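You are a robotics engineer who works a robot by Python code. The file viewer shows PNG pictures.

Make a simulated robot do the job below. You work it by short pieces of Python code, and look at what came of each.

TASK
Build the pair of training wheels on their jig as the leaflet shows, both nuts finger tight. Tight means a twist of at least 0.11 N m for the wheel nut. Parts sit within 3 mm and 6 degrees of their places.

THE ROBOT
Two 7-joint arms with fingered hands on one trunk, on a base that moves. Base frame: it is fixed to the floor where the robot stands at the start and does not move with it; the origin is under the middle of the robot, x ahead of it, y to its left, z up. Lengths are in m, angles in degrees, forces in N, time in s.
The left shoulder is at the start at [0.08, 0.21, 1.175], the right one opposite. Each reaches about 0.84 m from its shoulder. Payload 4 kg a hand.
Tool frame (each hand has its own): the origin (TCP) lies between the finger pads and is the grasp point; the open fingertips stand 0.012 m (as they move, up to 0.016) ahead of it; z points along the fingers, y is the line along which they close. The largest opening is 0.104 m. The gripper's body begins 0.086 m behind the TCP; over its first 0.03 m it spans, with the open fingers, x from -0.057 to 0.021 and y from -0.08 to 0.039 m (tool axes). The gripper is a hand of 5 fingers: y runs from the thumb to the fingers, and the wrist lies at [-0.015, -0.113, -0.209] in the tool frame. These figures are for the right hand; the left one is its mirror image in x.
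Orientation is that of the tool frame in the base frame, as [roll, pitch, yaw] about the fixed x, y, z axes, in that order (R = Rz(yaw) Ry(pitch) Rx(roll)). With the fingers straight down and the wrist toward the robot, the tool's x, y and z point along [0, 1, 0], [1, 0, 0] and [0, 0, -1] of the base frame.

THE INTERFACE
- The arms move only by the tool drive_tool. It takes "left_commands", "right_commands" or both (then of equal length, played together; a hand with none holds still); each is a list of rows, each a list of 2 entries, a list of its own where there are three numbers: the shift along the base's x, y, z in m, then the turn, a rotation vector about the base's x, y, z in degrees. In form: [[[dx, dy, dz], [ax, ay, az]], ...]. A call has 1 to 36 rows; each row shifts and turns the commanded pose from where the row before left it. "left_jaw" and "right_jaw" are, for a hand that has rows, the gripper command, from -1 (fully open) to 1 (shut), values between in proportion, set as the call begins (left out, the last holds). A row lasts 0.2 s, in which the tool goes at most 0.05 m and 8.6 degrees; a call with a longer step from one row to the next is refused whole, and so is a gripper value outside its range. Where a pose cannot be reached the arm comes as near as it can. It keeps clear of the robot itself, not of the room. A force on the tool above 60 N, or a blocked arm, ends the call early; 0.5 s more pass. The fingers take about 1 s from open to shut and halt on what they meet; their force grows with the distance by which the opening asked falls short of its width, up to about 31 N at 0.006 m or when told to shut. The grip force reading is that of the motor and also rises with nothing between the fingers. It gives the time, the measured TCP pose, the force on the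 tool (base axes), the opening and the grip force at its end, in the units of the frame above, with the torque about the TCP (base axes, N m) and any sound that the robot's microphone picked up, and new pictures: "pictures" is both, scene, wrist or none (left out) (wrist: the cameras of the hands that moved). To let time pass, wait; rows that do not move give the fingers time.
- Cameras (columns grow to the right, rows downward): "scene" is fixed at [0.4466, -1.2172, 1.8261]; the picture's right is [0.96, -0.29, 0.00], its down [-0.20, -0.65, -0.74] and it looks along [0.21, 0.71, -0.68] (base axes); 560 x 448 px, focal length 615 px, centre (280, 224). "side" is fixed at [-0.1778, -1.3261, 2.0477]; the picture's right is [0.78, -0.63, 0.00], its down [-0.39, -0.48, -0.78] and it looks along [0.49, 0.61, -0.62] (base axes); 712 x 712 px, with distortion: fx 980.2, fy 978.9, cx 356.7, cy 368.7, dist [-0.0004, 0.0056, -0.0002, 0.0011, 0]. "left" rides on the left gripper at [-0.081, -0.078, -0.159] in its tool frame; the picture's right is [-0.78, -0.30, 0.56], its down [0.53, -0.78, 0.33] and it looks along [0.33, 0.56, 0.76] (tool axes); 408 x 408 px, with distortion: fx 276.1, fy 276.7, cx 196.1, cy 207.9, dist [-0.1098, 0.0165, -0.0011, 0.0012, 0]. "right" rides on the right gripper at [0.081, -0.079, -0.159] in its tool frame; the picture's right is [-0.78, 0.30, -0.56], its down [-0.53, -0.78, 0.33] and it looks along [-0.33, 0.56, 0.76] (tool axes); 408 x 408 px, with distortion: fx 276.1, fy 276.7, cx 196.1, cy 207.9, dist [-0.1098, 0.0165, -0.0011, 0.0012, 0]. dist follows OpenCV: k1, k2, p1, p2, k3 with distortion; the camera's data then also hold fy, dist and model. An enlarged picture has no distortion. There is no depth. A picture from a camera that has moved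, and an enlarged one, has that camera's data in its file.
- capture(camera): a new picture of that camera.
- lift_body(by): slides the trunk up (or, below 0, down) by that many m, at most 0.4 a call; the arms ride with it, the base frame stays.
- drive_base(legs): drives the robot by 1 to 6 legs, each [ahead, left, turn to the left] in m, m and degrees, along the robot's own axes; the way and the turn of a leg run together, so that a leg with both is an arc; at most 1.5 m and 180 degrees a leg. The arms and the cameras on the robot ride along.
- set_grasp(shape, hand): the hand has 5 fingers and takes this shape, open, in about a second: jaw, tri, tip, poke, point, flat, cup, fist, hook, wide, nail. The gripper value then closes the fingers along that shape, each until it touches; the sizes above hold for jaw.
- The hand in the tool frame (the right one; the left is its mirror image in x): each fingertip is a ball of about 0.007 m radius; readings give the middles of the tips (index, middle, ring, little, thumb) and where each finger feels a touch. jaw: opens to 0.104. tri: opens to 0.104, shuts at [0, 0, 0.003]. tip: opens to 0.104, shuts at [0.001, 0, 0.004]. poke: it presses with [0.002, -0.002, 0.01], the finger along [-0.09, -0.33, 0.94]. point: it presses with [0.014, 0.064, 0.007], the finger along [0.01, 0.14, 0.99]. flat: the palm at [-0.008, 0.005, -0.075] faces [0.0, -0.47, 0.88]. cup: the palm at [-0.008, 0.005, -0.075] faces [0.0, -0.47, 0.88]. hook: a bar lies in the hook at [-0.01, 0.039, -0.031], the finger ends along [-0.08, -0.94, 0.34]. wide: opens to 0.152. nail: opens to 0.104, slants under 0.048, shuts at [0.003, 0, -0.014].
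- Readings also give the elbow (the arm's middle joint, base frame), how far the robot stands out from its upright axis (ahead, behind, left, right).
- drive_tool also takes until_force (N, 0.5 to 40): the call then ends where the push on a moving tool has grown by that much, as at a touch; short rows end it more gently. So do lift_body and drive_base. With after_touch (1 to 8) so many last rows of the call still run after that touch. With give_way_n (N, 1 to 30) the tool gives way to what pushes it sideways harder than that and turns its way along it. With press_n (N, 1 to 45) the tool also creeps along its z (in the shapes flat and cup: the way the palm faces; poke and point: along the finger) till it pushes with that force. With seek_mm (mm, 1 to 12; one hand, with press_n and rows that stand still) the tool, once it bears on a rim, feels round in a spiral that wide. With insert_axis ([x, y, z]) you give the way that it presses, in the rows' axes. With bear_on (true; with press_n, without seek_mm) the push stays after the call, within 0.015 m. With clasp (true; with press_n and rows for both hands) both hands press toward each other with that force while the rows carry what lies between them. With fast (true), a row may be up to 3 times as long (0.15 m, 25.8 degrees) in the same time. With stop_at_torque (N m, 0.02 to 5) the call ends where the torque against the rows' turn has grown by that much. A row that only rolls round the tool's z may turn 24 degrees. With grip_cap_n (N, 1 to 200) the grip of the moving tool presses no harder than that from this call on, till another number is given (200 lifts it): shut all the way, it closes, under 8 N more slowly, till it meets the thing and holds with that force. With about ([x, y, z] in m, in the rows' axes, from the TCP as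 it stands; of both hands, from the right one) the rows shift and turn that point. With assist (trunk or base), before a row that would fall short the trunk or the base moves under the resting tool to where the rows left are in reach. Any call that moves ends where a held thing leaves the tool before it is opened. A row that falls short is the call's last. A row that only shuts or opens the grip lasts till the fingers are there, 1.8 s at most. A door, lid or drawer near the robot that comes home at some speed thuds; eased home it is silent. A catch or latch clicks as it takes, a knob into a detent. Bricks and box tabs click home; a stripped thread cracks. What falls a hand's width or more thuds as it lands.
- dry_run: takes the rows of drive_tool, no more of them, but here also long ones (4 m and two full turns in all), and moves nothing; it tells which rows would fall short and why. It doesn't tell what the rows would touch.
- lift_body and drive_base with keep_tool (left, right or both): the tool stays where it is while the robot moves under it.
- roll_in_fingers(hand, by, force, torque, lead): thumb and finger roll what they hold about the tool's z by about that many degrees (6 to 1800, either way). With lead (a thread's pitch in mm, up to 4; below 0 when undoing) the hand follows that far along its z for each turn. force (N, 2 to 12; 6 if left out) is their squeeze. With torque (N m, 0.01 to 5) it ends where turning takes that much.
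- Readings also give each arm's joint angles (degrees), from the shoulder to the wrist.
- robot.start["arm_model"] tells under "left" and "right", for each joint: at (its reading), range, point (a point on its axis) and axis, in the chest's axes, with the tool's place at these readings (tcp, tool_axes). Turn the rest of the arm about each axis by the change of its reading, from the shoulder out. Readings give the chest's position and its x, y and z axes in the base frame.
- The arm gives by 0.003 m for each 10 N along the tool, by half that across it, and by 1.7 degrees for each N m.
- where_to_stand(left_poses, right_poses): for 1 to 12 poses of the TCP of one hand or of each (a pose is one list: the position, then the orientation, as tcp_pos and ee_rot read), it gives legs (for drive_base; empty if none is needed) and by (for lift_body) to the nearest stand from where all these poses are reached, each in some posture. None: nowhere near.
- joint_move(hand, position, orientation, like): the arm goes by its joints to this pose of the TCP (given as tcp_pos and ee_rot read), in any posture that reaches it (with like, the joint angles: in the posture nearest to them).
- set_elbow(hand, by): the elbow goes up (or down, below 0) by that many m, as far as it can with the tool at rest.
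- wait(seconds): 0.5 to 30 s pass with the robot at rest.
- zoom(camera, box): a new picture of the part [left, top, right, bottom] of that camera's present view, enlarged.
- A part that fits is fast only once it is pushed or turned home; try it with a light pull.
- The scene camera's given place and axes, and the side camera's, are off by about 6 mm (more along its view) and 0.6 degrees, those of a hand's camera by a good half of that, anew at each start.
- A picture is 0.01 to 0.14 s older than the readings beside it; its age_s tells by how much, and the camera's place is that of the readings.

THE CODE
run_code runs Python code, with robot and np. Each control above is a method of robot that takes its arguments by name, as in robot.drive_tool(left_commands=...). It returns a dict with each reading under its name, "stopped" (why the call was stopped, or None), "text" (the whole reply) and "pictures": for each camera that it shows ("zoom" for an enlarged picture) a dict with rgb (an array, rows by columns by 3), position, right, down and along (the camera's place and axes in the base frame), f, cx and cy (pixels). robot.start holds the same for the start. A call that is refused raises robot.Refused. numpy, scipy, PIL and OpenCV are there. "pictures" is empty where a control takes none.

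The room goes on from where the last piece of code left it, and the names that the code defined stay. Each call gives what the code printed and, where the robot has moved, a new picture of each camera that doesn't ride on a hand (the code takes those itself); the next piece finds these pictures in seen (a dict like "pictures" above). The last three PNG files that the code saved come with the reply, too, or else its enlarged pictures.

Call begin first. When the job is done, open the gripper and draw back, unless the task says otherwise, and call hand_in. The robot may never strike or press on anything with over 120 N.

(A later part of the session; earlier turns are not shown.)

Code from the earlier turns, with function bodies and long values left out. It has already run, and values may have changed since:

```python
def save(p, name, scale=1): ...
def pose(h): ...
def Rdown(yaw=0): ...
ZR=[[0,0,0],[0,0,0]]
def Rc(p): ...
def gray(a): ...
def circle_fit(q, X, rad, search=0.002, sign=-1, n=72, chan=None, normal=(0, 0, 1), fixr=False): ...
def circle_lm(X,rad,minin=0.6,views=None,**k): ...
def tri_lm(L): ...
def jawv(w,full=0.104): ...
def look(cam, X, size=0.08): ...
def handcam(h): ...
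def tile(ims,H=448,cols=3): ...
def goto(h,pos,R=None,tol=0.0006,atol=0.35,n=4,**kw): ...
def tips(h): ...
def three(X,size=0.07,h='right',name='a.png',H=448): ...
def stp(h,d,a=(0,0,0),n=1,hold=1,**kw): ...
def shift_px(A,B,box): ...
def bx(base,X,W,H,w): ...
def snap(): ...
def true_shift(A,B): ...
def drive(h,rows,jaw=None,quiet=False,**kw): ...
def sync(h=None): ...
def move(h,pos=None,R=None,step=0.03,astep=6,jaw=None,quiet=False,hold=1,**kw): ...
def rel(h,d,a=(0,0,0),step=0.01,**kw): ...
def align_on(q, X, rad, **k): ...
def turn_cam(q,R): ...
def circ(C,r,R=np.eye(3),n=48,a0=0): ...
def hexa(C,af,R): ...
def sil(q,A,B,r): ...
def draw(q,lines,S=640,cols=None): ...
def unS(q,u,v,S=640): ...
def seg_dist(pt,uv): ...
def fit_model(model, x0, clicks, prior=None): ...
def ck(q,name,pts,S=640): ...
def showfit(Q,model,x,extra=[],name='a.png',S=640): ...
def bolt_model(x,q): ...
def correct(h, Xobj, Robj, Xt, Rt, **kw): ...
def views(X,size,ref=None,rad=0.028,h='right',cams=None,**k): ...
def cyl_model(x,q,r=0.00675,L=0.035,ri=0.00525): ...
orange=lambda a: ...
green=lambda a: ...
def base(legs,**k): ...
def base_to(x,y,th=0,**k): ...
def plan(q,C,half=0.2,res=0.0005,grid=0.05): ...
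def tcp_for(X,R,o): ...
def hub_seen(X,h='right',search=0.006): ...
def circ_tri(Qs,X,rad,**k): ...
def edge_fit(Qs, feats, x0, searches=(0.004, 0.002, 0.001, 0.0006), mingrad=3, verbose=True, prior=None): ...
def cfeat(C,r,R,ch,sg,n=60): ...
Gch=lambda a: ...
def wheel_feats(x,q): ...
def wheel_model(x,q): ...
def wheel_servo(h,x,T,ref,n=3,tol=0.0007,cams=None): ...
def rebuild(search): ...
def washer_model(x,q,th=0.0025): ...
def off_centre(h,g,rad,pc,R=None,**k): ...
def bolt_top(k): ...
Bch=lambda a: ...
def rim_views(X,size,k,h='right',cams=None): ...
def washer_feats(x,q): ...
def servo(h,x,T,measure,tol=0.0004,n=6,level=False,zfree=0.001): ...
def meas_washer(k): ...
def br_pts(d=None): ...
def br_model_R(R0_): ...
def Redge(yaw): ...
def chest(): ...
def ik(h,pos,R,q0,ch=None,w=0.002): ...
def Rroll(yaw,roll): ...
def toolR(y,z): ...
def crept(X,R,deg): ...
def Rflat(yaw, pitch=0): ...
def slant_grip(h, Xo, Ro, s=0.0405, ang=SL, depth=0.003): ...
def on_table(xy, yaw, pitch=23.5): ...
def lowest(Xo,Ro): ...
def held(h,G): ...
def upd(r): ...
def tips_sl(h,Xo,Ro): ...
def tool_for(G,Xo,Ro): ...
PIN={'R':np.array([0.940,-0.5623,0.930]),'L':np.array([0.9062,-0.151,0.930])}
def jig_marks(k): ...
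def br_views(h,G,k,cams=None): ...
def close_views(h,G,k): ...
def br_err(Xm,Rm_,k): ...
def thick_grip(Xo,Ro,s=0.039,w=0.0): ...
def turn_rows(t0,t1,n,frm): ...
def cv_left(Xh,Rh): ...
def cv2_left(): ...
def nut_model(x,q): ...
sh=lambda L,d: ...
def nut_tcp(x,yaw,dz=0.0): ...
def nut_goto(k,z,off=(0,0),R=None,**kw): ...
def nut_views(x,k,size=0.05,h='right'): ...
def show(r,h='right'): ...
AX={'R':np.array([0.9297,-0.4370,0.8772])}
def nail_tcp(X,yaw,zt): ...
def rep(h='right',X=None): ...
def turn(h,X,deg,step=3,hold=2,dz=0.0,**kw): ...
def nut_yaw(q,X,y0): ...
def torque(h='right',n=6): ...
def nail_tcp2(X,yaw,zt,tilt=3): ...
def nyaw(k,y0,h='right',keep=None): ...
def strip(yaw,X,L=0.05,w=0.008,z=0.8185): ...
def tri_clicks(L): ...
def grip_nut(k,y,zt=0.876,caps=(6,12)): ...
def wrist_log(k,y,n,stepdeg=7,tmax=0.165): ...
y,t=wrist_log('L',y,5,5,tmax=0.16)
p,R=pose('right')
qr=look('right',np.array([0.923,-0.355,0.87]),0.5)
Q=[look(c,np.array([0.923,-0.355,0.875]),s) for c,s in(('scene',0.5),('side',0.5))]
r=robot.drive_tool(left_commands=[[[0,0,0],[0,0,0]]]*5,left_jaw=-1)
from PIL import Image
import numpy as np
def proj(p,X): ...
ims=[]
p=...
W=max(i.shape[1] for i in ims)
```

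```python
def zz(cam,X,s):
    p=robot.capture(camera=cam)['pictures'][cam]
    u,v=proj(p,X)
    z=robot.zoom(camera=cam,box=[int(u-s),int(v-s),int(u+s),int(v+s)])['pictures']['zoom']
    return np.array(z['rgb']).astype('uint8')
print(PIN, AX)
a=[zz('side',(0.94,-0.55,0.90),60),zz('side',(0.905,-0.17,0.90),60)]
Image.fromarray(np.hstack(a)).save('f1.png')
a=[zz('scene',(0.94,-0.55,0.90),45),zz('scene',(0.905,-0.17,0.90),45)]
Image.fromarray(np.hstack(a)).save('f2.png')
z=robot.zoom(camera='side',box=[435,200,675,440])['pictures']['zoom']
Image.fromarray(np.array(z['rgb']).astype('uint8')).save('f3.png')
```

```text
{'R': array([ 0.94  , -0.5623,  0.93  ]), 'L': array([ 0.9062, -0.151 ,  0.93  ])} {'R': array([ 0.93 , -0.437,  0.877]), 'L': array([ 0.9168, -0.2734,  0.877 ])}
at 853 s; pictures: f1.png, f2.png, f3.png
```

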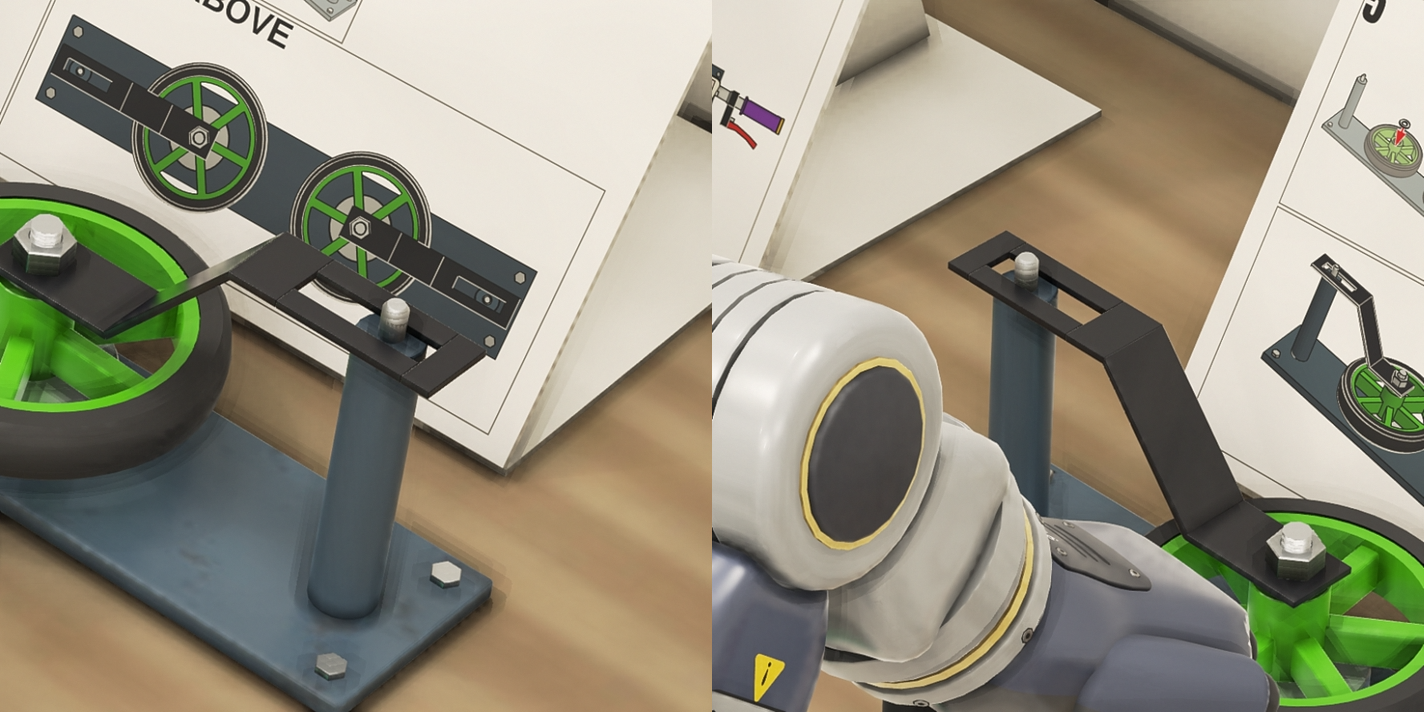

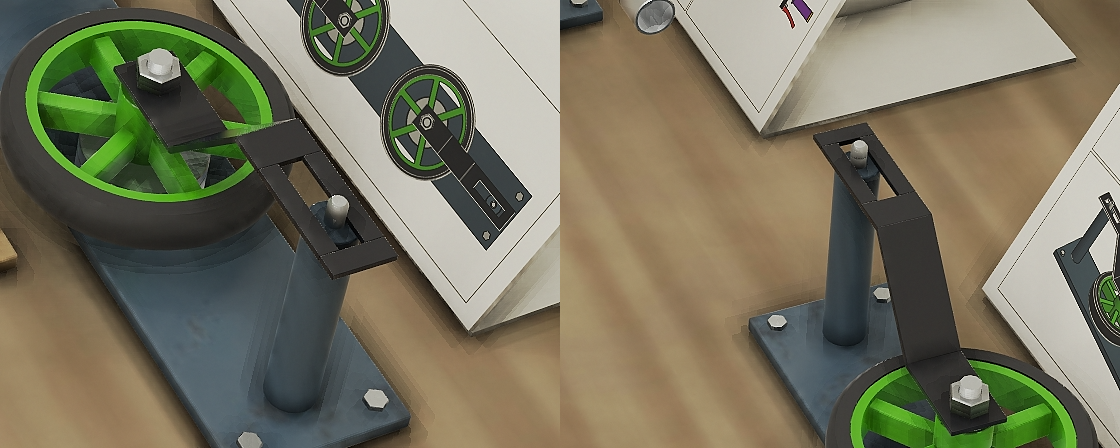

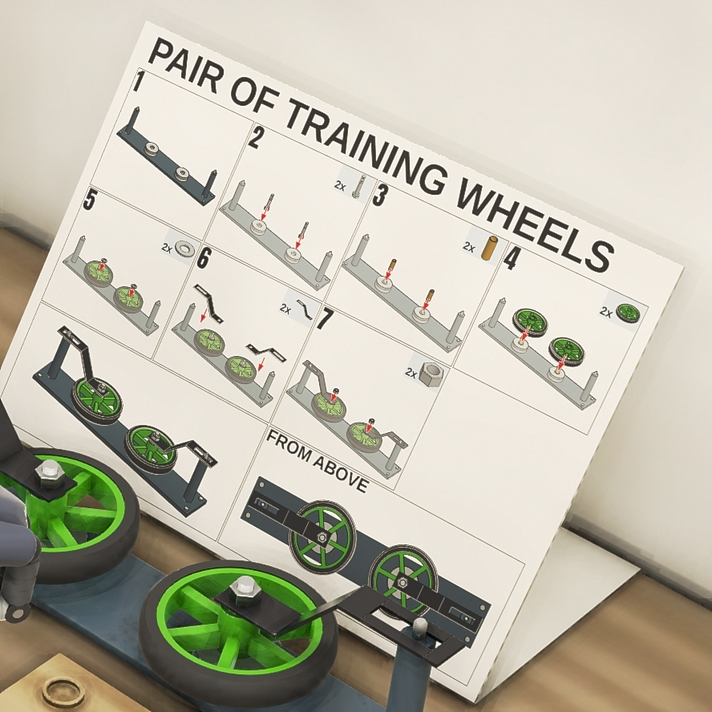

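Request:
hand_in()

```text
Handed in.
```

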